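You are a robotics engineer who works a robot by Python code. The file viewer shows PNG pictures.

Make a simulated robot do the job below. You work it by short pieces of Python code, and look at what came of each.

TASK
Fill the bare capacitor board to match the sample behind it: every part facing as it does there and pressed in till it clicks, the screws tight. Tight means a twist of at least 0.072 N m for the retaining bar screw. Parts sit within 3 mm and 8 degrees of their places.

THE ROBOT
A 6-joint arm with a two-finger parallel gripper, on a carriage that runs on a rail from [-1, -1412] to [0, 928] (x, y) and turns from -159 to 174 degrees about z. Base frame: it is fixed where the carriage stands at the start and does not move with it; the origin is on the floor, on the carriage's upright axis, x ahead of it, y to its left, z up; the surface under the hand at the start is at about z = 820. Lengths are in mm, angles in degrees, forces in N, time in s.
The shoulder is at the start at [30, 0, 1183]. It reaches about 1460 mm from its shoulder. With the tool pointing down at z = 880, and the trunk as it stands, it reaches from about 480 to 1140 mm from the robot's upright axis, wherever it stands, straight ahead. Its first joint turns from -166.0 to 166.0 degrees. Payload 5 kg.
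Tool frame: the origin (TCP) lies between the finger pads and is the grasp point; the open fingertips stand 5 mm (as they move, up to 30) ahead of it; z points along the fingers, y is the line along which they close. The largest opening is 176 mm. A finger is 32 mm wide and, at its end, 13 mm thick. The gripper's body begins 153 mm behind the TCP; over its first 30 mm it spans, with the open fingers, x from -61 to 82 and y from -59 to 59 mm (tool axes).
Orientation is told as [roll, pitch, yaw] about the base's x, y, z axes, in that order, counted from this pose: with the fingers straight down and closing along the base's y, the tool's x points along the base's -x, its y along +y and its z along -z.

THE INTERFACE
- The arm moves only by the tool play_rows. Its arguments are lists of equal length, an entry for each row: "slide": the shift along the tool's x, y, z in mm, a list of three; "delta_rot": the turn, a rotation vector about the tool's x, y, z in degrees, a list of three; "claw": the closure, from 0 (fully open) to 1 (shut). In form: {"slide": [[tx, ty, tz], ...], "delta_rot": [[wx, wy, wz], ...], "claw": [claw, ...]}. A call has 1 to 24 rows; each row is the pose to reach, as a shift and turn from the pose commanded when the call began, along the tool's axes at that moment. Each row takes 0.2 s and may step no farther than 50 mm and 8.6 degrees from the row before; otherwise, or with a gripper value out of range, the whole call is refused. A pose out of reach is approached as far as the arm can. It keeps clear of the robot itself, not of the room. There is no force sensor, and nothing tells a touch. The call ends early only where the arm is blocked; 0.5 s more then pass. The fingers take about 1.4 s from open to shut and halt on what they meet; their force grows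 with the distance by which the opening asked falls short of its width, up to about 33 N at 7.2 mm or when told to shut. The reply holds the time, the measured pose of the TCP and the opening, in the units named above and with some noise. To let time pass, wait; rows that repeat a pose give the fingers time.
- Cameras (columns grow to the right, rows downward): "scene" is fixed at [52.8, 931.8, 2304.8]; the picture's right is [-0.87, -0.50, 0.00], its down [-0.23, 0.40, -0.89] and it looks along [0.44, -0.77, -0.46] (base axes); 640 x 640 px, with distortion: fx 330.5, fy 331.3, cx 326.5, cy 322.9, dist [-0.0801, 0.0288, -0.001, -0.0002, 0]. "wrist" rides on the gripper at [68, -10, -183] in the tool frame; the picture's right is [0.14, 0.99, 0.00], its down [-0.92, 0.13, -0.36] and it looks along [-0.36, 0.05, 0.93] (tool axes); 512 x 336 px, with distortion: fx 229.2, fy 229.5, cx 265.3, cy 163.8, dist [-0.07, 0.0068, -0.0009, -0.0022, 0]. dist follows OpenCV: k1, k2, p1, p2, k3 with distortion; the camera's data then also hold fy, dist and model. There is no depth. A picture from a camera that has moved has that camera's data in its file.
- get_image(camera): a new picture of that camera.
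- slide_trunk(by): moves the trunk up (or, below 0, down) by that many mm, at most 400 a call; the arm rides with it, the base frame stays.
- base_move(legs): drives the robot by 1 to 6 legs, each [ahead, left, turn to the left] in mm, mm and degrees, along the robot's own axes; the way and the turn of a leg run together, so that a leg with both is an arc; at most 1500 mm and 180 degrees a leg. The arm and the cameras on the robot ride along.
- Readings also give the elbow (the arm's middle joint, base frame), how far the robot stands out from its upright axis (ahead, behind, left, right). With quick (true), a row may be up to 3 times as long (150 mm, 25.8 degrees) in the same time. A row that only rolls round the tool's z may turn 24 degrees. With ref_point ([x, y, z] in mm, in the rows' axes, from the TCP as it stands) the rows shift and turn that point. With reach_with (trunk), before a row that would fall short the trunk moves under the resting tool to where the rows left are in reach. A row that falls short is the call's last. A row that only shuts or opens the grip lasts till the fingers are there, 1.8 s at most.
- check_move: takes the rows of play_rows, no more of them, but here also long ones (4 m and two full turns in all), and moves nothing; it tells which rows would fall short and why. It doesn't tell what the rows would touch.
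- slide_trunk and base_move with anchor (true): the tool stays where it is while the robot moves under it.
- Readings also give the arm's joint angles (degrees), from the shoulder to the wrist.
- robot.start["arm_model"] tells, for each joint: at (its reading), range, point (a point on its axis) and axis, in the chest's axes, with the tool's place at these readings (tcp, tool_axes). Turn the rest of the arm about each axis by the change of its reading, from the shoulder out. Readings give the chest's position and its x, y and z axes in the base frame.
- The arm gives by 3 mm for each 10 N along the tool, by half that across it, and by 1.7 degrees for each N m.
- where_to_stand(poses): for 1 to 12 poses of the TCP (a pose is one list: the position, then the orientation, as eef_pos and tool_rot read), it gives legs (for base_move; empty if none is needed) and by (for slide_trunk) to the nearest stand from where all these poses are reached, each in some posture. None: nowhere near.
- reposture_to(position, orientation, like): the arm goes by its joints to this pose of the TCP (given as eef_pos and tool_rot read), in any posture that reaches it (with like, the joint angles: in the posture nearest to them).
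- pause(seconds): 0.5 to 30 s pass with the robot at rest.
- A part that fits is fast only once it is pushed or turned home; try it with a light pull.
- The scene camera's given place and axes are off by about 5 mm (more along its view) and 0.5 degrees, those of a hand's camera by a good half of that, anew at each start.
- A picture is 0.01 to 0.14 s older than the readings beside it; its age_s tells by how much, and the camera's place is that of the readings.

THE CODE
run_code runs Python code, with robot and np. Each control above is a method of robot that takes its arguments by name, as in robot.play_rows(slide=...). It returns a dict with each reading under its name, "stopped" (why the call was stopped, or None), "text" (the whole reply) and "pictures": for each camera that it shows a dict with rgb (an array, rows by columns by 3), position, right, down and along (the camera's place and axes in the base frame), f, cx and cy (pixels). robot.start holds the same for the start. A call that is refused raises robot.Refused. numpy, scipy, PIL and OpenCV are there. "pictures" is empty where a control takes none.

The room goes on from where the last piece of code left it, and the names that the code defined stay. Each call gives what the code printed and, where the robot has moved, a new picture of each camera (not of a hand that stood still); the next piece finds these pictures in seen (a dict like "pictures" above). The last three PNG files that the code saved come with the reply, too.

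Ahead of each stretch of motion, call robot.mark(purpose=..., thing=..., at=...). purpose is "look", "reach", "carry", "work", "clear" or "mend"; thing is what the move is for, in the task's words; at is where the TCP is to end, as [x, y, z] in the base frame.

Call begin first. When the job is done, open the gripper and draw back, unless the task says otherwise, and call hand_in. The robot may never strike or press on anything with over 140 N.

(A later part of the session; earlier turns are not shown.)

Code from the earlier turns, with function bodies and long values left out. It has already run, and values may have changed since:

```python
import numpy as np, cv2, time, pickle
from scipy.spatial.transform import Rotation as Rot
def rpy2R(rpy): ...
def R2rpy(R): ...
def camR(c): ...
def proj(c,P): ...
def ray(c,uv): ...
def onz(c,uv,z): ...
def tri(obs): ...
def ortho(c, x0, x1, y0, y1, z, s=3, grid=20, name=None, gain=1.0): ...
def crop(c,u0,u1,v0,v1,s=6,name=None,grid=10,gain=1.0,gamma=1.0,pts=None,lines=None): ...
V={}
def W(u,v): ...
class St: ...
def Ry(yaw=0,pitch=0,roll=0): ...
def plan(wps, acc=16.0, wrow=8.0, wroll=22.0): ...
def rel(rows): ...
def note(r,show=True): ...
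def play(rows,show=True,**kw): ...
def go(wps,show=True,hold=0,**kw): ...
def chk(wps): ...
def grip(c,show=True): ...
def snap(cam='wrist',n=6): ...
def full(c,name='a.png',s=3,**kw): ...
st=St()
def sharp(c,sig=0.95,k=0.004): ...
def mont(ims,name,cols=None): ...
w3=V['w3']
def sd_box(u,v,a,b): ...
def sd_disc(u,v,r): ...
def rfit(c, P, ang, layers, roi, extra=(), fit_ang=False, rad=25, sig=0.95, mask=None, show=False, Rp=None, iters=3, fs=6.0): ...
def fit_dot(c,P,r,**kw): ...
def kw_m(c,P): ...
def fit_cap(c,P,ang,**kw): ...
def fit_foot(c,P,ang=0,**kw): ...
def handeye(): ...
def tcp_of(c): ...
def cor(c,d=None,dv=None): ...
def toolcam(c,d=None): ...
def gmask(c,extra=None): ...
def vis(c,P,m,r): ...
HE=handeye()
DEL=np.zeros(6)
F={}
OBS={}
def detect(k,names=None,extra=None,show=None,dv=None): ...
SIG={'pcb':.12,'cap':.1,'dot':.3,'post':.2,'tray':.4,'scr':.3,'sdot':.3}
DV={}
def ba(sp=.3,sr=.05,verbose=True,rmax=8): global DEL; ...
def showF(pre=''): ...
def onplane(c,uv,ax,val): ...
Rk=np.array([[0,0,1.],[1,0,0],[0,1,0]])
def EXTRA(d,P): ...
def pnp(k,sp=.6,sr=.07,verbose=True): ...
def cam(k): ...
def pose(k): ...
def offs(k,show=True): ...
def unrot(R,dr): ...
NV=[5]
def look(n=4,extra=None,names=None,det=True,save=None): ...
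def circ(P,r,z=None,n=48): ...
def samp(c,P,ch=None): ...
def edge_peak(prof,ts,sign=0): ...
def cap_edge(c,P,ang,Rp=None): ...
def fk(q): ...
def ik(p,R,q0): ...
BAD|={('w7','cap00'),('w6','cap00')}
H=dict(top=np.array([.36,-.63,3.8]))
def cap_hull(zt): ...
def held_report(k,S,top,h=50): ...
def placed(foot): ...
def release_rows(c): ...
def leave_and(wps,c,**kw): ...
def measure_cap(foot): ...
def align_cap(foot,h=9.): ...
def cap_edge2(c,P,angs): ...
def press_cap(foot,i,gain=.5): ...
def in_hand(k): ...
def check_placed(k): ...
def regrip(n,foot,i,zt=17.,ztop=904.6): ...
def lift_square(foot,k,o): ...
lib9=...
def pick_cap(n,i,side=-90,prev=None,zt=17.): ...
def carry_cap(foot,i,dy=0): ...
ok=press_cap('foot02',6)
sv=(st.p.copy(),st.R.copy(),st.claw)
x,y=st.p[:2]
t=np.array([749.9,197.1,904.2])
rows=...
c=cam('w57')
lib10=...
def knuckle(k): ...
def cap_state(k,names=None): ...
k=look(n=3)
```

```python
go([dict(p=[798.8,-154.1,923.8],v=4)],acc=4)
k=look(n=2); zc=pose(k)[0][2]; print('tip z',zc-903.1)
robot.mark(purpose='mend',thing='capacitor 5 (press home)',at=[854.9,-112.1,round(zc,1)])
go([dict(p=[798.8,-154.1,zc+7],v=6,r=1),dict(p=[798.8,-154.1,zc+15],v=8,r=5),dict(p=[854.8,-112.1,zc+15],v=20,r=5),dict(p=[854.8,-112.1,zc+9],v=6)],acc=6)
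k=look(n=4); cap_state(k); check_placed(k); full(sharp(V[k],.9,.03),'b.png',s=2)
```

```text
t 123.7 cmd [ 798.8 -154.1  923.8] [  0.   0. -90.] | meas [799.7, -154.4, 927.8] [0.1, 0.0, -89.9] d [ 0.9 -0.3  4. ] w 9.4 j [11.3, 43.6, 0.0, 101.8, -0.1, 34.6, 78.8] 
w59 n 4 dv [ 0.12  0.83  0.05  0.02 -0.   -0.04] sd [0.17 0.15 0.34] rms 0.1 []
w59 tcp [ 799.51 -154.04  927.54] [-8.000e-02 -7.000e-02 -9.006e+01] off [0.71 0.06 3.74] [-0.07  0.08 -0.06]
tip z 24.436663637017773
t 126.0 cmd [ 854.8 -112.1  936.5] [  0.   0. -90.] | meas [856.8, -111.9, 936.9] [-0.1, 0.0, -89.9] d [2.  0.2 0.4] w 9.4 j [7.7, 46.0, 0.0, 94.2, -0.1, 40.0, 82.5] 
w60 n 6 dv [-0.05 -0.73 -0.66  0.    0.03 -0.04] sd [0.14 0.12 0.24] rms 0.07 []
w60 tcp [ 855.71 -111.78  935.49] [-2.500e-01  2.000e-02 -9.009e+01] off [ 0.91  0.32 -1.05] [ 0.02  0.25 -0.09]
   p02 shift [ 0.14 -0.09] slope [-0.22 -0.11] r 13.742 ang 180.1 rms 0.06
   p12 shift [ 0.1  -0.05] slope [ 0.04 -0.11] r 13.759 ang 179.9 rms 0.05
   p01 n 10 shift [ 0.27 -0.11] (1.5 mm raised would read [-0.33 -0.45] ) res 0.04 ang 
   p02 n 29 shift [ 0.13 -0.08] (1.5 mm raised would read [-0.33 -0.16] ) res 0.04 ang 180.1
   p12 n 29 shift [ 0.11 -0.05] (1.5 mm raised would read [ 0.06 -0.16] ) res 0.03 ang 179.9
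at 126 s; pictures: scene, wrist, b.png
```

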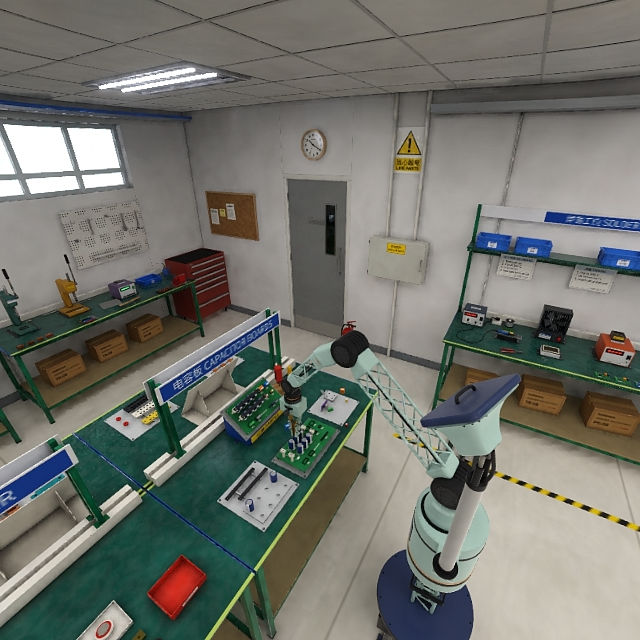

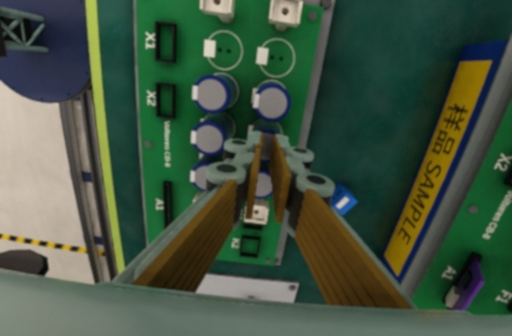

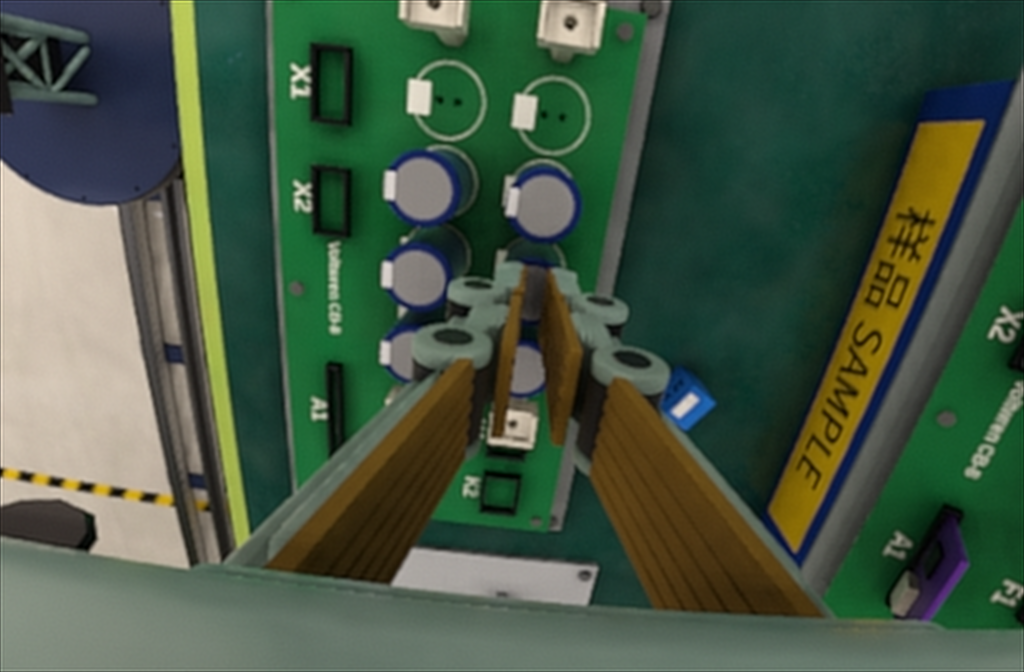

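```python
print(np.round(cap_edge2(cam('w60'),np.r_[F['p00']['P'][:2],903.2],np.array([100,115,130,140,220,230,245]))-13.75,2))
go([dict(p=[854.6,-112.2,922.3],v=4)],acc=4)
k=look(n=2); print('tip z',pose(k)[0][2]-903.1)
robot.mark(purpose='reach',thing='capacitor 7',at=[820,137,904])
go([dict(p=[854.6,-112.2,936],v=6,r=1),dict(p=[854.6,-112.2,952],v=12,r=8),dict(p=[838,-80,962],v=20,claw=.35,at=0)],acc=8,hold=1)
k=look(n=6); cap_state(k); full(sharp(V[k],.9,.03),'b.png',s=2)
```

```text
[ 0.22  0.07 -0.02 -0.   -0.23 -0.18 -0.24]
t 127.2 cmd [ 854.6 -112.2  922.3] [  0.   0. -90.] | meas [855.0, -112.4, 927.8] [0.1, 0.0, -89.9] d [ 0.4 -0.2  5.5] w 9.4 j [7.8, 46.5, 0.0, 94.5, 0.1, 39.1, 82.2] 
w61 n 6 dv [-0.04  0.73 -0.16  0.07 -0.01  0.  ] sd [0.13 0.12 0.24] rms 0.17 []
w61 tcp [ 854.5  -112.27  927.3 ] [-7.000e-02 -8.000e-02 -9.012e+01] off [-0.1  -0.07  5.  ] [-0.08  0.07 -0.12]
tip z 24.20185103695053
t 129.4 cmd [838. -80. 962.] [  0.   0. -90.] | meas [836.7, -81.2, 960.9] [0.1, 0.0, -90.1] d [-1.3 -1.2 -1.1] w 114.1 j [5.8, 43.0, 0.0, 97.3, 0.1, 39.5, 84.3] 
w62 n 11 dv [ 1.52  0.15  0.5  -0.   -0.05  0.04] sd [0.13 0.13 0.24] rms 0.23 [('post01', [-0.8, -0.5])]
w62 tcp [837.86 -81.2  960.69] [ 1.800e-01  2.000e-02 -9.016e+01] off [-0.14 -1.2  -1.31] [ 0.02 -0.18 -0.16]
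   p00 shift [ 0.05 -0.01] slope [-0.12 -0.57] r 13.835 ang 180.1 rms 0.08
   p01 shift [ 0.05 -0.12] slope [-0.12 -0.4 ] r 13.907 ang 180.5 rms 0.11
   p02 shift [-0.   -0.08] slope [-0.12 -0.22] r 13.863 ang 179.8 rms 0.05
   p10 shift [0.08 0.01] slope [ 0.11 -0.57] r 13.859 ang 180.0 rms 0.07
   p11 shift [-0.04 -0.16] slope [ 0.11 -0.4 ] r 13.946 ang 179.1 rms 0.08
   p12 shift [ 0.09 -0.06] slope [ 0.11 -0.22] r 13.872 ang 180.6 rms 0.04
at 129 s; pictures: scene, wrist, b.png
```

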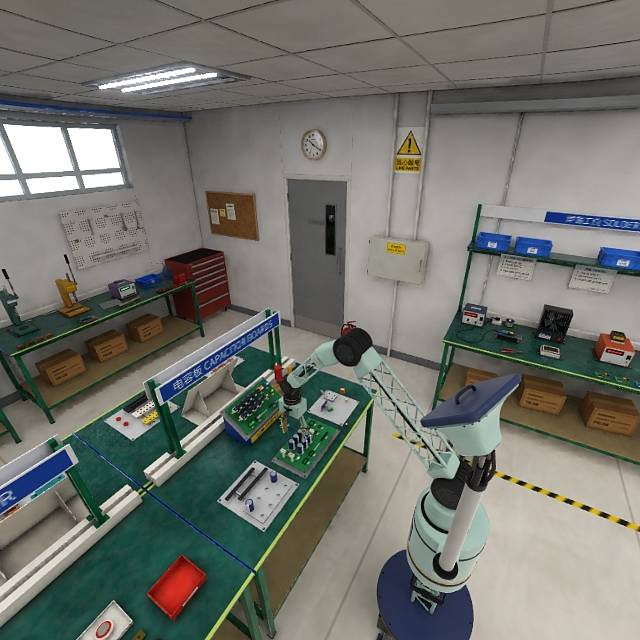

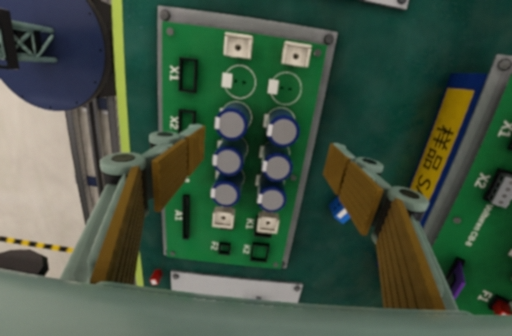

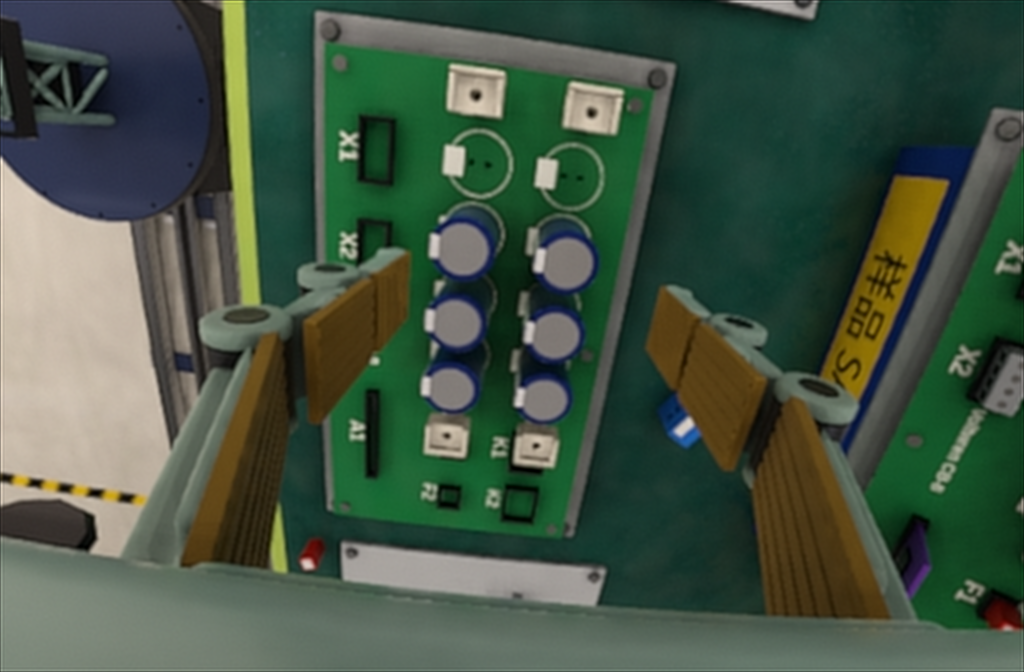

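```python
ims=[ortho(sharp(cam(k),.9,.03),775,880,-50,30,903.5,s=7,grid=10) for k in ['w54','w62']]; mont(ims,'a.png')
def play(rows,show=True,**kw):
    if len(rows)>24: print('long path',len(rows))
    k=0; nch=int(np.ceil(len(rows)/24)); per=int(np.ceil(len(rows)/nch))
    while k<len(rows):
        ch=rows[k:k+per]; k+=per
        r=robot.play_rows(**rel(ch),**kw)
        st.p,st.R,st.claw=np.array(ch[-1][0],float),ch[-1][1].copy(),ch[-1][2]
        note(r,show and (k>=len(rows) or r['stopped']))
        if r['stopped']:
            print(r['text']); raise RuntimeError('stopped')
    return r
def grab_cap(n,side,zt=17.):
    P=F[n]['P']; a=np.median([o['ang'] for (kk,m),o in OBS.items() if m==n and o['rms']<2.5])
    yaw=(a-side+180)%360-180; R=Ry(yaw); t=np.r_[P[:2],P[2]+zt]-R@np.array([0,-.4,0]); return a,R,t
def close_cap(n,a,side,zt=17.):
    P=F[n]['P']; grip(1.0); F[n]['gone']=True
    k=look(extra=cap_hull(zt)); p,Rm=pose(k); o=cap_edge(cam(k),P,a); H['top']=Rm.T@(o['P']-p); H['side']=side; H['a0']=side
    print('in hand',np.round(H['top'],2),'ang',round(o['ang']-a,2),'r',round(o['r'],2),'rms',round(o['rms'],3),'moved',np.round(o['P']-P,2))
    assert 33<st.r['grip_width']<36.5 and np.abs(H['top'][:2]).max()<3 and o['rms']<.2 and 13<H['top'][2]<20
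    return k
a,R,t=grab_cap('cap10',-90); q=t-[.2,.1,-1]
robot.mark(purpose='reach',thing='capacitor 7',at=t.round(1).tolist())
go([dict(p=np.r_[q[:2],962],R=R,r=24,claw=.73,at=0),dict(p=np.r_[q[:2],925],v=20,r=1),dict(p=q,v=10)],acc=12)
k=close_cap('cap10',a,-90); full(V[k],'b.png',s=2)
```

```text
t 134.1 cmd [819.6 137.1 904.8] [ 0.   0.  20.1] | meas [819.8, 136.8, 905.6] [0.1, 0.1, 19.9] d [ 0.2 -0.3  0.8] w 47.5 j [-9.8, 46.2, 0.0, 99.4, 0.2, 34.7, -10.3] 
t 134.8 cmd [819.6 137.1 904.8] [ 0.   0.  20.1] | meas [820.1, 137.6, 905.1] [0.2, 0.2, 19.9] d [0.5 0.5 0.3] w 34.8 j [-9.8, 46.2, 0.0, 99.2, 0.2, 34.8, -10.4] 
w63 n 1 dv [-0.43 -1.31  0.28 -0.02  0.   -0.03] sd [0.4  0.36 0.54] rms 0.32 []
w63 tcp [820.1  136.39 904.33] [ 0.1   0.23 19.94] off [ 0.53 -0.7  -0.48] [ 0.01  0.25 -0.18]
in hand [-0.55 -0.34 17.52] ang -0.21 r 13.69 rms 0.067 moved [ 0.75 -0.55  0.  ]
at 135 s; pictures: scene, wrist, a.png, b.png
```

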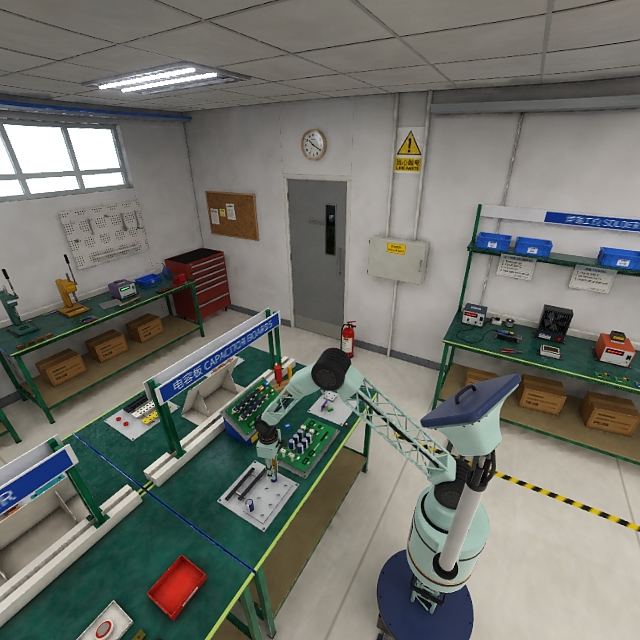

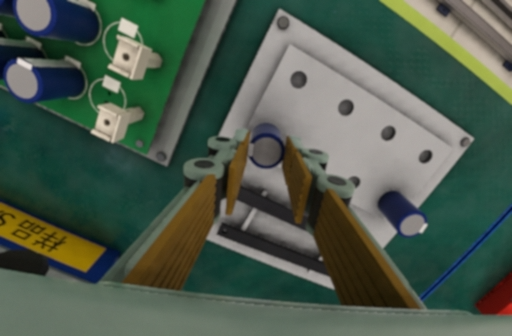

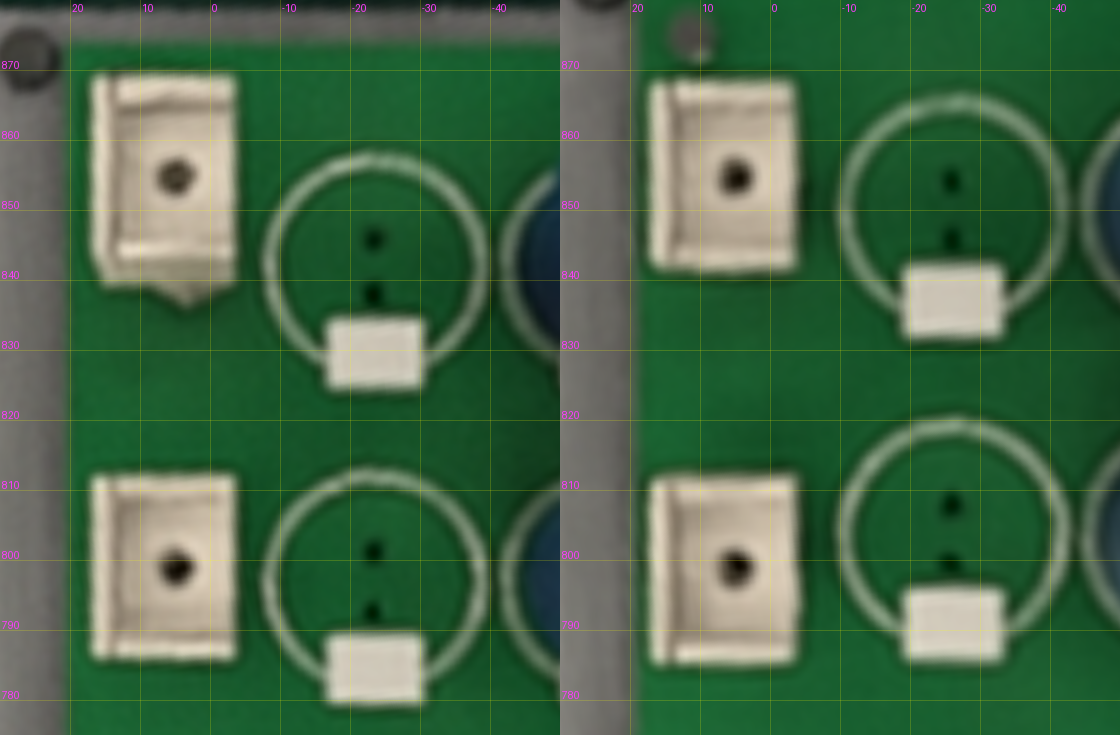

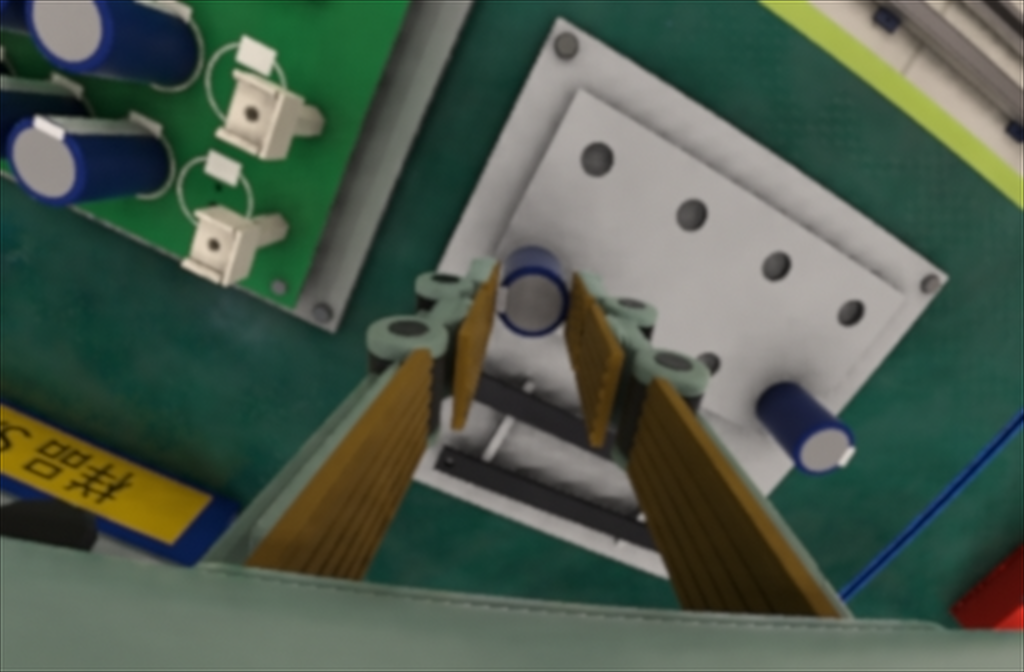

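```python
for n in F:
    if F[n]['g']=='post': F[n]['r']=2.3
def carry_cap2(foot,i,yaw0):
    S=F[foot]['P']; Rt=Ry(H['side']); t=S+[0,0,10]-Rt@(H['top']+[0,0,50]); off=np.array([.2,.3,-.9]); q=t-off
    robot.mark(purpose='carry',thing='capacitor %d'%i,at=(t-[0,0,10]).round(1).tolist())
    w=[dict(p=[st.p[0],st.p[1],st.p[2]+12],v=12,r=1),dict(p=[st.p[0],st.p[1]-10,1002],R=Ry(yaw0+.36*(H['side']-yaw0)),r=26,v=40),dict(p=[q[0],q[1],1002],R=Rt,r=14,v=42),dict(p=[q[0],q[1],984],v=14,r=1),dict(p=q,v=11)]
    print(len(plan(w,acc=14,wrow=8.4))); go(w,acc=14,wrow=8.4)
    return measure_cap(foot)
k=carry_cap2('foot03',7,20.1); print(H); cap_state(k); full(sharp(V[k],.9,.03),'b.png',s=2)
```

```text
23
t 139.9 cmd [798.8 -27.9 931.5] [  0.   0. -90.] | meas [800.0, -27.6, 934.2] [0.0, -0.2, -89.9] d [1.2 0.3 2.7] w 34.8 j [2.0, 42.4, 0.0, 103.9, -0.3, 33.6, 88.1] 
w64 n 7 dv [ 0.6   0.87  0.17  0.04 -0.04  0.02] sd [0.13 0.13 0.25] rms 0.26 [('dot12', [0.6, 0.0]), ('post01', [-0.5, -0.1])]
w64 tcp [799.56 -28.7  932.16] [-2.000e-02 -2.100e-01 -8.982e+01] off [ 0.77 -0.76  0.68] [-0.21  0.02  0.18]
top [799.2  -29.36 914.65] bottom [799.18 -29.54 864.65] bottom-socket [ 0.54 -1.35 11.58]
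yaw err 0.14
{'top': array([-0.58817807, -0.36110718, 17.51802228]), 'side': -90, 'err': array([ 0.53516954, -1.35448418, 11.5820421 ]), 'yawerr': np.float64(0.140914546999511), 'a0': -90}
   p00 shift [0.1  0.02] slope [ 0.04 -0.9 ] r 13.834 ang 181.9 rms 0.09
   p01 shift [-0.06 -0.54] slope [ 0.05 -0.7 ] r 13.995 ang 180.2 rms 0.11
at 140 s; pictures: scene, wrist, b.png
```

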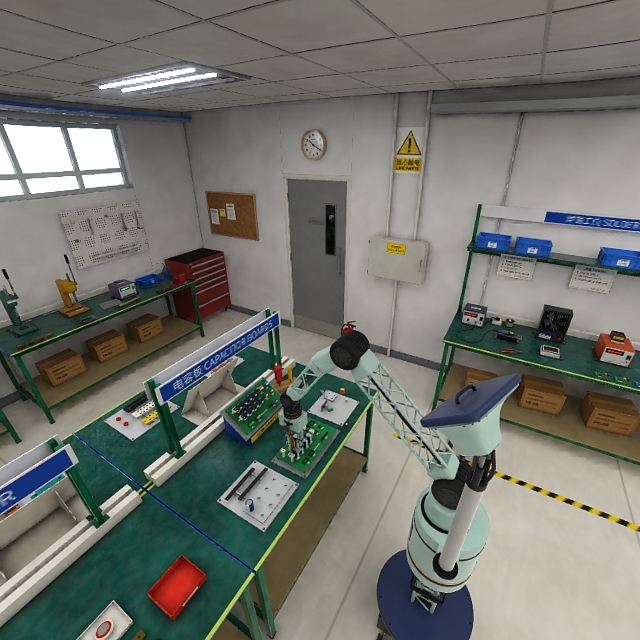

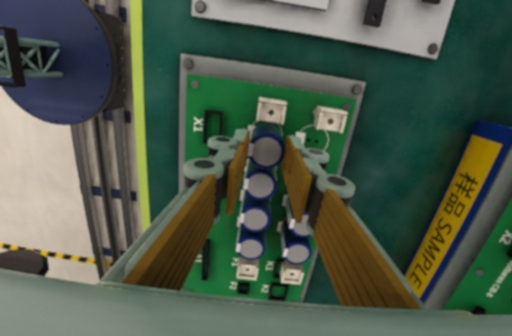

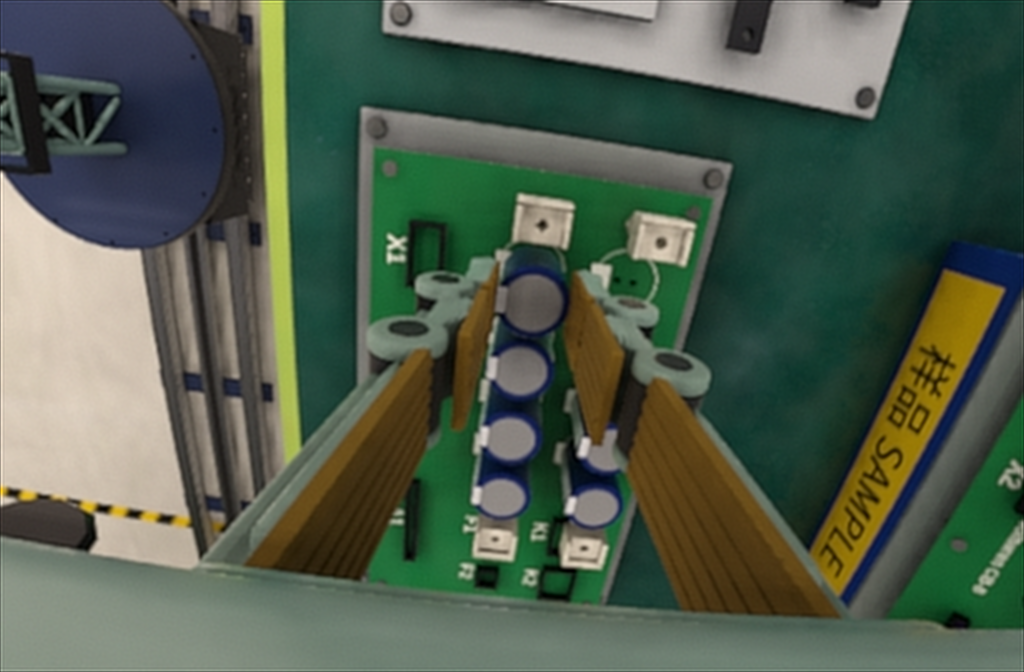

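```python
lib11=r'''
from scipy.sparse import lil_matrix
def ba2(ks=None,sp=.6,sr=.06,rmax=8,verbose=False,fixdel=False):
    global DEL
    ob=[(k,n) for (k,n),o in OBS.items() if (k,n) not in BAD and (ks is None or k in ks) and o['rms']<(rmax if F[n]['g'] not in('pcb','cap','pcap') else 4.5) and (F[n]['g']!='pcap' or F[n].get('use'))]
    ns=sorted({n for k,n in ob}); ks=sorted({k for k,n in ob},key=lambda s:int(s[1:])); gs=sorted({F[n]['g'] for n in ns})
    idx={n:i for i,n in enumerate(ns)}; kx={k:i for i,k in enumerate(ks)}
    ki=np.array([kx[k] for k,n in ob]); ni=np.array([idx[n] for k,n in ob])
    UV=np.array([OBS[o]['uv'] for o in ob]); SG=np.array([SIG.get(F[n]['g'],.2) for k,n in ob])[:,None]
    Rw=np.array([camR(V[k]).T for k in ks]); Pw=np.array([V[k]['position'] for k in ks]); T=Pw-(Rw@HE[1].T)@HE[0]
    c0=dict(position=np.zeros(3),right=[1,0,0],down=[0,1,0],along=[0,0,1],**{a:V['w0'][a] for a in['f','fy','cx','cy','dist']})
    x0=np.r_[DEL,np.concatenate([F[n]['P'] for n in ns]),np.concatenate([DV.get(k,np.zeros(6)) for k in ks])]; m=6+3*len(ns)
    gi={g:[idx[n] for n in ns if F[n]['g']==g] for g in gs}
    def err(x):
        d=x[:6]; P=x[6:m].reshape(-1,3); dv=x[m:].reshape(-1,6)
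        Q=Rot.from_rotvec(np.radians(dv[:,3:])).as_matrix()
        p=T+np.einsum('kij,kj->ki',Q,Pw+Rw@d[:3]-T)+dv[:,:3]; R=Q@Rw@Rot.from_rotvec(np.radians(d[3:])).as_matrix()
        return proj(c0,np.einsum('kji,kj->ki',R[ki],P[ni]-p[ki]))-UV
    def oth(x):
        d=x[:6]; P=x[6:m].reshape(-1,3); r=[(d/np.r_[3,3,3,.3,.3,.3]) if not fixdel else (d-x0[:6])*1e3]
        for g in gs:
            if g not in('sdot','misc') and len(gi[g])>1: r.append((P[gi[g],2]-P[gi[g],2].mean())/(.1 if g!='tray' else .5))
        r.append((x[6:m]-x0[6:m])/50); r.append(EXTRA(d,{n:P[idx[n]] for n in ns})); return np.concatenate(r)
    x=x0.copy(); pw=np.tile(1/np.r_[sp,sp,sp,sr,sr,sr],len(ks)); rows=np.arange(len(ob))
    for it in range(10):
        e=err(x); J=np.zeros((len(ob),2,len(x))); h=1e-3
        for j in range(6):
            y=x.copy(); y[j]+=h; J[:,:,j]=(err(y)-e)/h
            y=x.copy(); y[m+j::6]+=h; J[rows,:,m+6*ki+j]=(err(y)-e)/h
        for j in range(3):
            y=x.copy(); y[6+j:m:3]+=h; J[rows,:,6+3*ni+j]=(err(y)-e)/h
        w=1/SG/np.sqrt(1+np.sum((e/SG)**2,1,keepdims=True)/4); A=(J*w[:,:,None]).reshape(-1,len(x)); b=(e*w).ravel()
        r0=oth(x); B=np.zeros((len(r0),len(x)))
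        for j in range(m):
            y=x.copy(); y[j]+=h; B[:,j]=(oth(y)-r0)/h
        N=A.T@A+B.T@B; g=A.T@b+B.T@r0; N[np.arange(m,len(x)),np.arange(m,len(x))]+=pw**2; g[m:]+=pw**2*x[m:]
        dx=-np.linalg.solve(N,g); x+=dx
        if np.abs(dx).max()<2e-3: break
    sd=np.sqrt(np.diag(np.linalg.inv(N))); e=err(x); DEL=x[:6]; dv=x[m:].reshape(-1,6)
    print('views',len(ks),'obs',len(ob),'rms',round(np.sqrt(np.mean(e**2)),3),'DEL',np.round(DEL,2),'+-',np.round(sd[:6],2),'dv sd',np.round(dv.std(0),2))
    for i,n in enumerate(ns): F[n]['P']=x[6+3*i:9+3*i]; F[n]['sd']=sd[6+3*i:9+3*i]
    for i,k in enumerate(ks): DV[k]=dv[i]
    if verbose: print([(o,np.round(v,1).tolist()) for o,v in zip(ob,e) if np.abs(v).max()>.6])
'''
open('lib11.py','w').write(lib11); exec(lib11)
c=cam('w64')
F['q00']=dict(P=onz(c,[188.5,63.5],832),t='dot',r=5.5,g='plate'); F['q10']=dict(P=onz(c,[357,89.5],832),t='dot',r=5.5,g='plate'); SIG['plate']=.3
KS=['w0','w1','w2','w3','w4','w5','w6','w8','w12','w13','w16','w17','w22','w29','w34','w35','w36','w39','w46','w49','w50','w53','w54','w57','w60','w62','w63','w64']
t=time.time()
for k in KS:
    ex=cap_hull(10) if V[k]['claw']>.99 else None
    detect(k,names=['post00','post01','post10','post11','q00','q10'],extra=ex,dv=DV.get(k))
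print(time.time()-t)
BAD|={(k,n) for (k,n) in OBS if n.startswith('foot') and OBS[(k,n)]['rms']>3.8}
ba2(KS,verbose=True); showF('foot'); showF('post'); showF('dot'); showF('q'); print(toolcam(w3)['position'])
```

```text
9.618256330490112
views 28 obs 229 rms 0.163 DEL [-0.85  2.26  2.37 -0.06  0.01  0.12] +- [0.19 0.63 1.27 0.04 0.04 0.03] dv sd [0.48 0.68 0.41 0.02 0.02 0.03]
[(('w4', 'q00'), [0.9, -1.5]), (('w54', 'q00'), [-0.7, -0.1]), (('w64', 'q10'), [1.6, -0.8])]
foot00 [ 798.16 -153.62  852.48] [0.23 0.23 1.41] 2
foot01 [ 798.19 -111.5   852.46] [0.19 0.24 1.41] 9
foot02 [798.25 -69.6  852.49] [0.18 0.22 1.41] 39
foot03 [798.28 -27.62 852.47] [0.18 0.22 1.41] 48
foot10 [ 854.16 -153.67  852.46] [0.22 0.23 1.41] 3
foot11 [ 854.21 -111.54  852.49] [0.19 0.22 1.41] 32
foot12 [854.26 -69.65 852.47] [0.19 0.22 1.41] 27
foot13 [854.29 -27.67 852.46] [0.18 0.22 1.41] 53
post00 [ 798.13 -186.61  902.66] [0.2  0.26 1.42] 26
post01 [798.47   5.35 902.59] [0.19 0.23 1.42] 11
post10 [ 854.1  -186.65  902.66] [0.2  0.25 1.42] 27
post11 [854.39   5.31 902.64] [0.2  0.22 1.42] 17
dot00 [ 714.25 -302.65  854.52] [0.46 0.56 1.44] 2
dot01 [ 714.37 -142.36  854.53] [0.25 0.26 1.44] 40
dot02 [714.56  17.37 854.53] [0.25 0.27 1.44] 11
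dot10 [ 883.91 -302.64  854.52] [0.27 0.35 1.44] 25
dot11 [ 884.22 -142.64  854.52] [0.25 0.27 1.44] 23
dot12 [884.35  17.28 854.53] [0.23 0.25 1.44] 19
q00 [700.5   37.15 828.99] [0.3  0.31 1.48] 7
q10 [899.48  37.69 828.99] [0.33 0.32 1.48] 5
[  64.94073577  -10.29307532 -182.20875321]
at 140 s; pictures: none, as the robot has not moved
```

```python
ZT=902.6
for n in F:
    if F[n]['g']=='pcap': F[n]['P']=np.r_[F['foot'+n[1:]]['P'][:2],ZT]
lib9=lib9.replace('903.2','ZT'); lib10=lib10.replace('903.2','ZT'); play_=play; exec(lib9); exec(lib10); play=play_
BAD|={('w64','q10'),('w4','q00')}
pnp('w63'); pnp('w64'); offs('w64')
p,Rm=pose('w63'); o=cap_edge(cam('w63'),F['cap10']['P'],-70); print(F['cap10']['P'],Rm.T@(o['P']-p),o['r'])
H['top']=Rm.T@(o['P']-p); o=in_hand('w64'); H['top']=o['P']; print(o)
H['err']=held_report('w64',F['foot03']['P'],H['top'])-F['foot03']['P']
cap_state('w62'); print(); cap_state('w64'); check_placed('w64')
```

```text
w63 n 3 dv [-0.42 -0.96  0.42 -0.01  0.01 -0.  ] sd [0.21 0.24 0.42] rms 0.07 []
w64 n 8 dv [ 0.32  0.9  -0.13  0.06 -0.02 -0.  ] sd [0.11 0.12 0.22] rms 0.15 []
w64 tcp [799.28 -28.67 931.87] [-3.000e-02 -1.900e-01 -8.985e+01] off [ 0.49 -0.73  0.38] [-0.19  0.03  0.15]
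[819.66977247 137.23753477 886.49483951] [-0.06902488 -0.30275151 17.98560068] 13.697989873972352
{'P': array([-0.10851715, -0.32057712, 17.98560068]), 'r': np.float64(13.775143927454444), 'ang': np.float64(-89.93049547383796), 'rms': np.float64(0.07244085720631414), 'tabw': np.float64(12.591627723436606)}
top [798.95 -28.84 913.88] bottom [798.92 -29.01 863.88] bottom-socket [ 0.64 -1.39 11.41]
   p00 shift [ 0.1  -0.01] slope [-0.12 -0.57] r 13.826 ang 180.1 rms 0.08
   p01 shift [ 0.11 -0.11] slope [-0.12 -0.4 ] r 13.901 ang 180.4 rms 0.11
   p02 shift [ 0.07 -0.07] slope [-0.12 -0.22] r 13.86 ang 179.7 rms 0.05
   p10 shift [0.1  0.01] slope [ 0.11 -0.57] r 13.849 ang 179.9 rms 0.07

   p00 shift [0.14 0.18] slope [ 0.04 -0.9 ] r 13.812 ang 181.8 rms 0.08
   p01 shift [ 0.02 -0.4 ] slope [ 0.04 -0.7 ] r 13.979 ang 180.1 rms 0.11
   p00 n 29 shift [0.18 0.16] (1.5 mm raised would read [ 0.07 -1.35] ) res 0.06 ang 181.8
   p01 n 29 shift [ 0.17 -0.36] (1.5 mm raised would read [ 0.07 -1.05] ) res 0.2 ang 180.1
   p02 n 29 shift [ 0.17 -0.22] (1.5 mm raised would read [ 0.07 -0.76] ) res 0.09 ang 179.7
   p10 n 13 shift [-0.06  0.15] (1.5 mm raised would read [ 0.46 -1.35] ) res 0.1 ang
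at 140 s; pictures: none, as the robot has not moved
```

```python
go([dict(p=[798.3,-27.2,st.p[2]-2.5],v=3)],acc=4)
k=measure_cap('foot03')
if np.abs(H['err'][:2]).max()<1.0: ok=press_cap('foot03',7)
```

```text
t 140.7 cmd [798.3 -27.2 929. ] [  0.   0. -90.] | meas [798.5, -27.2, 927.3] [0.0, -0.2, -89.9] d [ 0.2  0.  -1.7] w 34.8 j [1.9, 42.6, 0.0, 104.2, -0.3, 33.1, 88.2] 
w65 n 8 dv [ 0.74 -0.4   0.12  0.05 -0.01  0.01] sd [0.13 0.14 0.22] rms 0.21 [('q10', [0.7, -0.1])]
w65 tcp [797.77 -27.19 928.31] [-1.000e-02 -1.100e-01 -8.987e+01] off [-0.53  0.01 -0.68] [-0.11  0.01  0.13]
top [797.46 -27.33 910.32] bottom [797.45 -27.43 860.32] bottom-socket [-0.83  0.19  7.85]
yaw err 0.42
t 141.6 cmd [798.7 -27.3 915.5] [  0.   0. -90.] | meas [799.5, -26.4, 921.0] [0.3, -0.2, -89.8] d [0.8 0.9 5.5] w 34.8 j [1.9, 43.2, 0.0, 104.2, -0.4, 32.3, 88.2] 
w66 n 7 dv [-0.15 -1.24 -0.16  0.03  0.    0.02] sd [0.16 0.18 0.23] rms 0.47 [('q00', [-0.6, -0.7]), ('q10', [1.1, -0.7])]
w66 tcp [798.63 -27.11 920.83] [  0.19  -0.19 -89.9 ] off [-0.09  0.18  5.38] [-0.19 -0.19  0.1 ]
top [798.38 -27.28 902.85] bottom [798.54 -27.44 852.85] bottom-socket [0.26 0.18 0.38]
t 142.4 cmd [798.7 -27.3 924.7] [  0.   0. -90.] | meas [799.5, -26.3, 921.1] [0.2, -0.3, -89.8] d [ 0.8  1.  -3.6] w 34.8 j [1.9, 43.1, 0.0, 104.4, -0.5, 32.3, 88.3] 
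w67 n 8 dv [-0.04 -1.39 -0.15  0.02 -0.    0.01] sd [0.15 0.15 0.22] rms 0.36 [('q00', [-0.5, -0.4]), ('q10', [0.9, -0.6])]
w67 tcp [798.68 -27.19 920.89] [  0.18  -0.23 -89.92] off [-0.03  0.11 -3.76] [-0.23 -0.18  0.08]
top [798.43 -27.36 902.9 ] bottom [798.59 -27.57 852.9 ] bottom-socket [0.31 0.05 0.44]
in hand [-0.16 -0.29 17.99] -90.47 rise 0.06 0.1
HOLDS
at 142 s; pictures: scene, wrist
```

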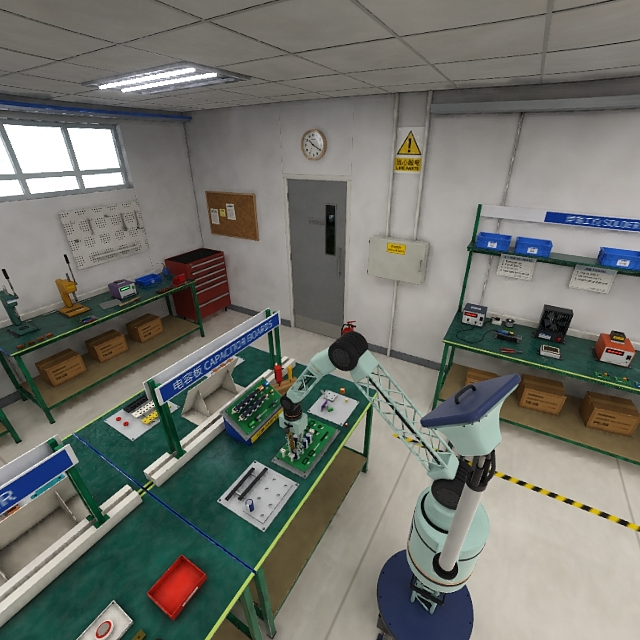

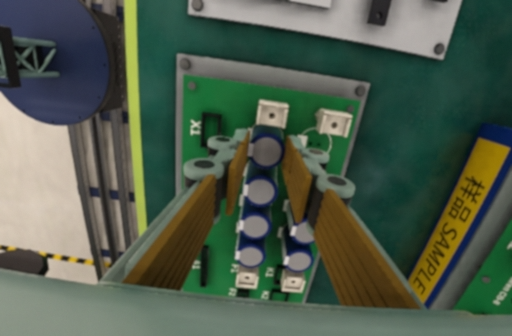

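```python
F['q00']['gone']=F['q10']['gone']=True; BAD|={(k,n) for k,n in OBS if n[0]=='q'}
F['p03']['P'][2]=ZT
for n in F:
    if F[n]['g']=='pcap': F[n]['gone']=False; F[n]['P']=np.r_[F['foot'+n[1:]]['P'][:2]+[.08,-.03],ZT]
a,R,t=grab_cap('cap13',90); q=t-[.2,.1,-.5]; x,y=st.p[:2]
robot.mark(purpose='clear',thing='capacitor 7',at=[round(x),round(y),940]); grip(.727)
robot.mark(purpose='reach',thing='capacitor 8',at=t.round(1).tolist())
w=[dict(p=[x,y,938],v=6,r=1),dict(p=[x,y,970],r=20,v=30),dict(p=np.r_[q[:2],950],R=R,r=24),dict(p=q,v=14)]
go(w,acc=12)
k=close_cap('cap13',a,90); full(V[k],'b.png',s=2)
```

```text
t 143.2 cmd [798.7 -27.3 924.7] [  0.   0. -90.] | meas [799.1, -26.2, 925.2] [0.1, 0.2, -89.8] d [0.4 1.1 0.5] w 48.8 j [2.0, 42.9, 0.0, 104.2, 0.3, 32.9, 87.5] 
t 147.9 cmd [819.5 317.5 904. ] [ 0.   0.  10.1] | meas [819.1, 318.8, 902.5] [0.0, 0.4, 10.2] d [-0.4  1.3 -1.5] w 48.8 j [-22.0, 49.3, 0.0, 91.7, 0.2, 39.2, 11.7] 
t 148.6 cmd [819.5 317.5 904. ] [ 0.   0.  10.1] | meas [819.1, 318.7, 902.3] [0.0, 0.3, 10.2] d [-0.4  1.2 -1.7] w 34.9 j [-21.9, 49.3, 0.0, 91.8, 0.2, 39.2, 11.7] 
w68 n 1 dv [ 0.08 -0.24  0.02 -0.   -0.   -0.01] sd [0.5  0.44 0.53] rms 0.12 []
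w68 tcp [818.45 319.46 901.91] [ 0.02  0.27 10.03] off [-1.08  1.97 -2.07] [-0.02  0.27 -0.09]
in hand [-0.67 -0.27 15.43] ang -0.3 r 13.68 rms 0.062 moved [-0.71  2.11  0.  ]
at 149 s; pictures: scene, wrist, b.png
```

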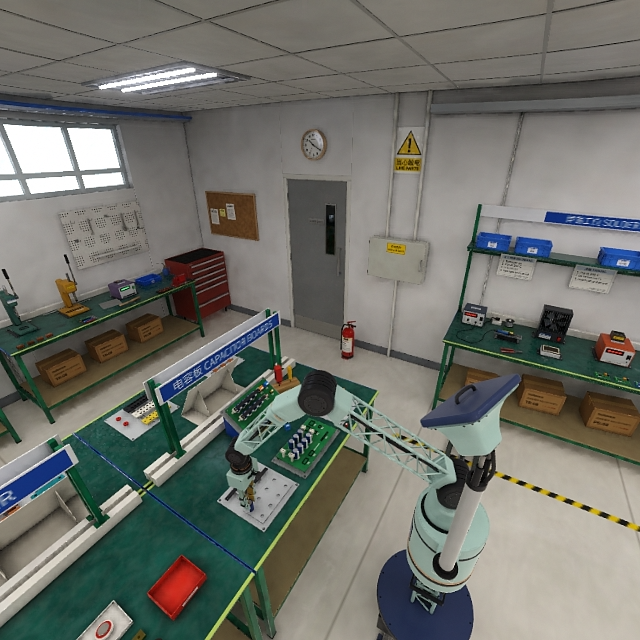

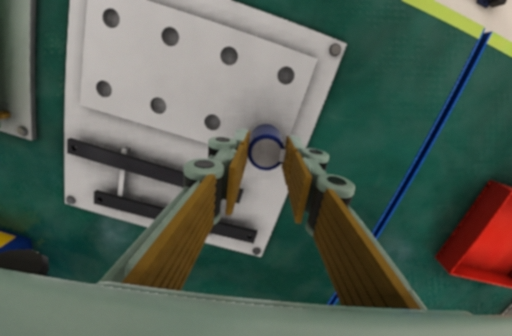

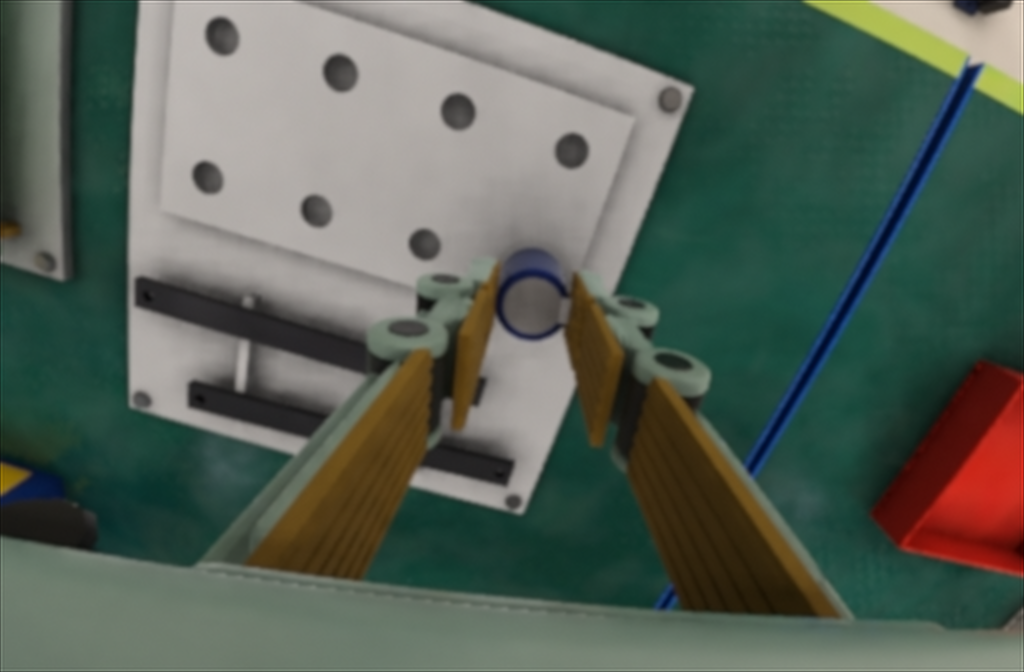

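```python
for n in list(F):
    if F[n]['g']=='cap': F['h'+n[3:]]=dict(P=F[n]['P']-[0,0,50.1],t='dot',r=8,g='hole',sd=np.ones(3)*.3)
SIG['hole']=.3
ims=detect('w68',names=[n for n in F if n[0]=='h'],extra=cap_hull(15)); print([(n,round(OBS[(k,n)]['rms'],1)) for k,n in OBS if k=='w68']); pnp('w68'); offs('w68')
p,Rm=pose('w68'); o=cap_edge(cam('w68'),F['cap13']['P'],100); H['top']=Rm.T@(o['P']-p); print(H['top'])
k=carry_cap2('foot13',8,10.1); print(H); cap_state(k); full(sharp(V[k],.9,.03),'b.png',s=2)
```

```text
[('c11', np.float64(4.3)), ('h00', np.float64(7.4)), ('h01', np.float64(7.1)), ('h02', np.float64(6.9)), ('h10', np.float64(6.1)), ('h11', np.float64(6.4)), ('h03', np.float64(6.3))]
w68 n 7 dv [ 0.66 -0.44 -0.2  -0.02 -0.    0.03] sd [0.17 0.19 0.33] rms 0.14 []
w68 tcp [819.03 319.26 901.68] [1.000e-02 2.700e-01 1.007e+01] off [-0.5   1.77 -2.29] [-0.04  0.27 -0.06]
[-0.59968556 -0.28385495 15.20448624]
21
t 153.2 cmd [853.8 -28.6 928.6] [ 0.  0. 90.] | meas [853.4, -27.6, 926.9] [0.2, 0.2, 90.0] d [-0.4  1.  -1.7] w 34.9 j [1.9, 46.0, 0.0, 95.9, -0.1, 38.2, -91.8] 
w69 n 11 dv [-1.43 -0.    0.99 -0.01 -0.01 -0.04] sd [0.08 0.07 0.17] rms 0.19 [('sd2', [-0.7, -0.2])]
w69 tcp [852.59 -28.7  925.7 ] [ 0.09  0.1  89.9 ] off [-1.22 -0.13 -2.87] [-0.1   0.09 -0.1 ]
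top [852.81 -28.04 910.49] bottom [852.73 -28.13 860.49] bottom-socket [-1.56 -0.46  8.03]
yaw err -0.63
{'top': array([-0.68611969, -0.24354998, 15.20448624]), 'side': 90, 'err': array([-1.56177492, -0.45698783,  8.02996174]), 'yawerr': np.float64(-0.6293489764299807), 'a0': 90}
   p01 shift [0.06 0.  ] slope [-0.32 -0.09] r 13.753 ang 180.1 rms 0.05
   p02 shift [0.06 0.03] slope [-0.32  0.12] r 13.78 ang 179.6 rms 0.04
   p11 shift [-0.03  0.01] slope [-0.04 -0.09] r 13.721 ang 179.2 rms 0.04
at 153 s; pictures: scene, wrist, b.png
```

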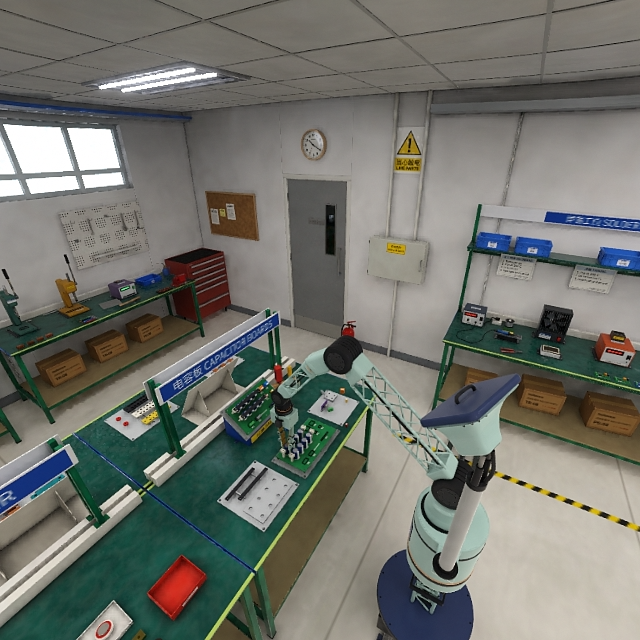

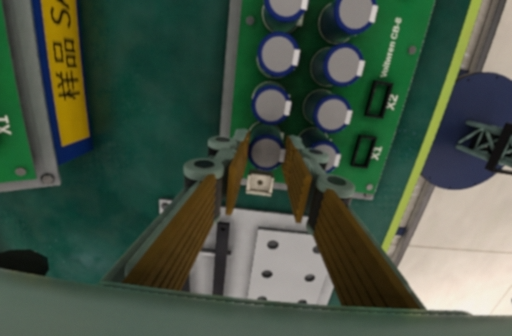

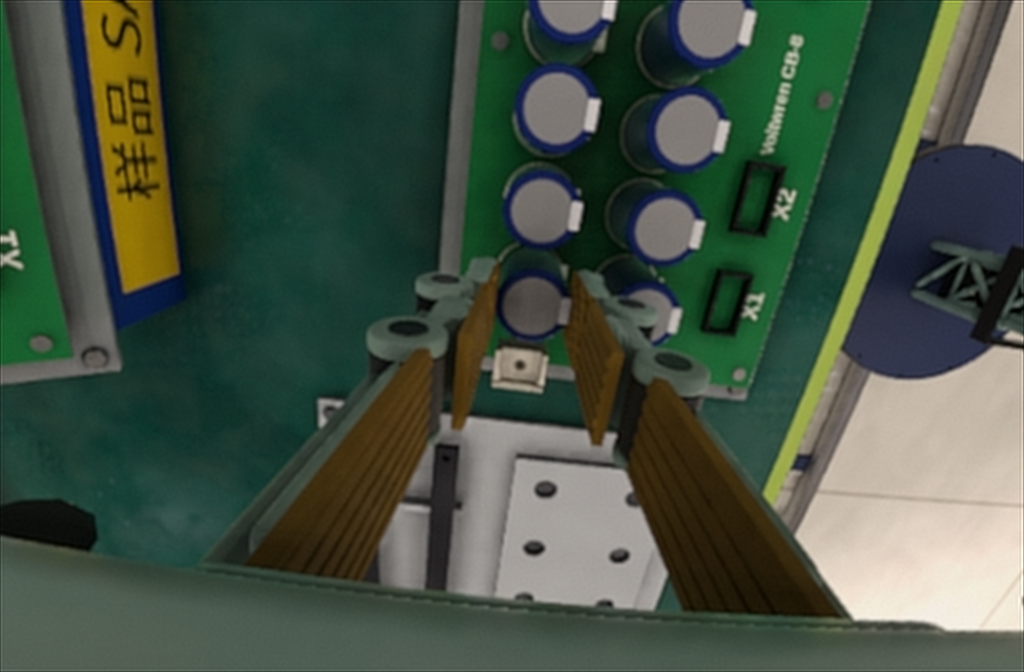

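```python
go([dict(p=st.p+[1.0,.35,-1.0],v=2)],acc=3)
k=measure_cap('foot13')
if np.abs(H['err'][:2]).max()<1.0: ok=press_cap('foot13',8)
```

```text
t 153.6 cmd [854.8 -28.2 927.6] [ 0.  0. 90.] | meas [854.8, -28.1, 926.8] [0.2, 0.2, 90.0] d [-0.   0.1 -0.8] w 34.9 j [1.9, 46.0, 0.0, 95.7, -0.2, 38.4, -91.7] 
w70 n 11 dv [ 0.08 -0.   -1.03 -0.02 -0.03 -0.03] sd [0.08 0.07 0.17] rms 0.19 []
w70 tcp [853.37 -28.27 926.43] [7.00e-02 7.00e-02 8.99e+01] off [-1.44 -0.05 -1.14] [-0.07  0.07 -0.1 ]
top [853.6  -27.6  911.22] bottom [853.54 -27.66 861.23] bottom-socket [-0.76  0.01  8.76]
yaw err -0.7
t 154.6 cmd [855.2 -28.2 912.7] [ 0.  0. 90.] | meas [854.0, -28.2, 919.0] [0.3, 0.1, 90.0] d [-1.2  0.   6.3] w 34.9 j [1.9, 46.8, 0.0, 95.5, -0.2, 38.1, -91.8] 
w71 n 11 dv [-0.38  1.14  0.06 -0.01  0.02 -0.01] sd [0.08 0.06 0.15] rms 0.14 []
w71 tcp [854.25 -28.49 918.1 ] [ 0.19  0.09 89.86] off [-0.94 -0.26  5.43] [-0.09  0.19 -0.14]
top [854.45 -27.82 902.89] bottom [854.28 -27.9  852.89] bottom-socket [-0.02 -0.22  0.43]
t 155.4 cmd [855.2 -28.2 921.9] [ 0.  0. 90.] | meas [853.9, -28.2, 919.0] [0.2, 0.2, 90.0] d [-1.3  0.  -2.9] w 34.9 j [1.9, 46.6, 0.0, 95.7, -0.3, 37.9, -91.6] 
w72 n 11 dv [-1.29  0.95 -0.02 -0.02  0.03 -0.04] sd [0.08 0.06 0.15] rms 0.16 []
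w72 tcp [854.2  -28.42 918.08] [ 0.1   0.2  89.84] off [-0.99 -0.2  -3.79] [-0.2   0.1  -0.16]
top [854.42 -27.78 902.87] bottom [854.34 -27.96 852.87] bottom-socket [ 0.04 -0.29  0.41]
in hand [-0.71 -0.29 15.2 ] 90.62 rise -0.02 0.0
HOLDS
at 155 s; pictures: scene, wrist
```

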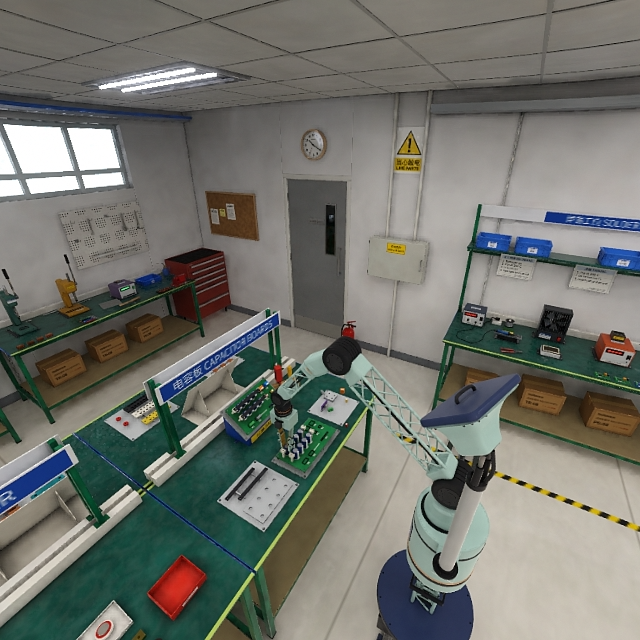

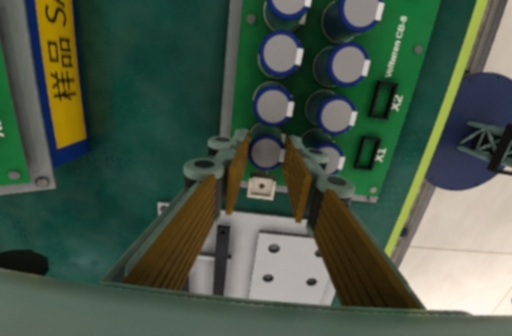

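```python
x,y=st.p[:2]; F['p13']['P']=np.r_[F['foot13']['P'][:2],ZT]
robot.mark(purpose='clear',thing='capacitor 8',at=[round(x),round(y),940]); grip(.775)
robot.mark(purpose='reach',thing='retaining bar',at=[890,205,870])
go([dict(p=[x,y,937],v=5,r=1),dict(p=[x,y,962],r=14,v=14),dict(p=[860,75,965],v=30,claw=.6,at=.1)],acc=10)
k=look(n=8); cap_state(k); full(sharp(V[k],.9,.03),'b.png',s=3)
```

```text
t 156.6 cmd [855.2 -28.2 921.9] [ 0.  0. 90.] | meas [853.9, -27.5, 920.6] [0.0, 0.0, 90.0] d [-1.3  0.7 -1.3] w 39.5 j [1.9, 46.3, 0.0, 96.0, 0.0, 37.6, -91.9] 
t 159.3 cmd [860.  75. 965.] [ 0.  0. 90.] | meas [859.5, 75.3, 964.0] [-0.1, 0.1, 90.0] d [-0.5  0.3 -1. ] w 71.1 j [-5.3, 44.2, 0.0, 93.8, -0.3, 41.9, -84.5] 
w73 n 10 dv [-0.66  0.48  1.13  0.03 -0.   -0.02] sd [0.15 0.12 0.23] rms 0.19 [('sd2', [-0.4, -0.5])]
w73 tcp [859.6   74.84 963.85] [-0.24  0.27 89.93] off [-0.4  -0.16 -1.15] [-0.27 -0.24 -0.07]
   p03 shift [-0.03 -0.03] slope [-0.29 -0.16] r 13.782 ang 180.5 rms 0.05
   p13 shift [ 0.03 -0.05] slope [-0.06 -0.16] r 13.757 ang 179.7 rms 0.04
at 159 s; pictures: scene, wrist, b.png
```

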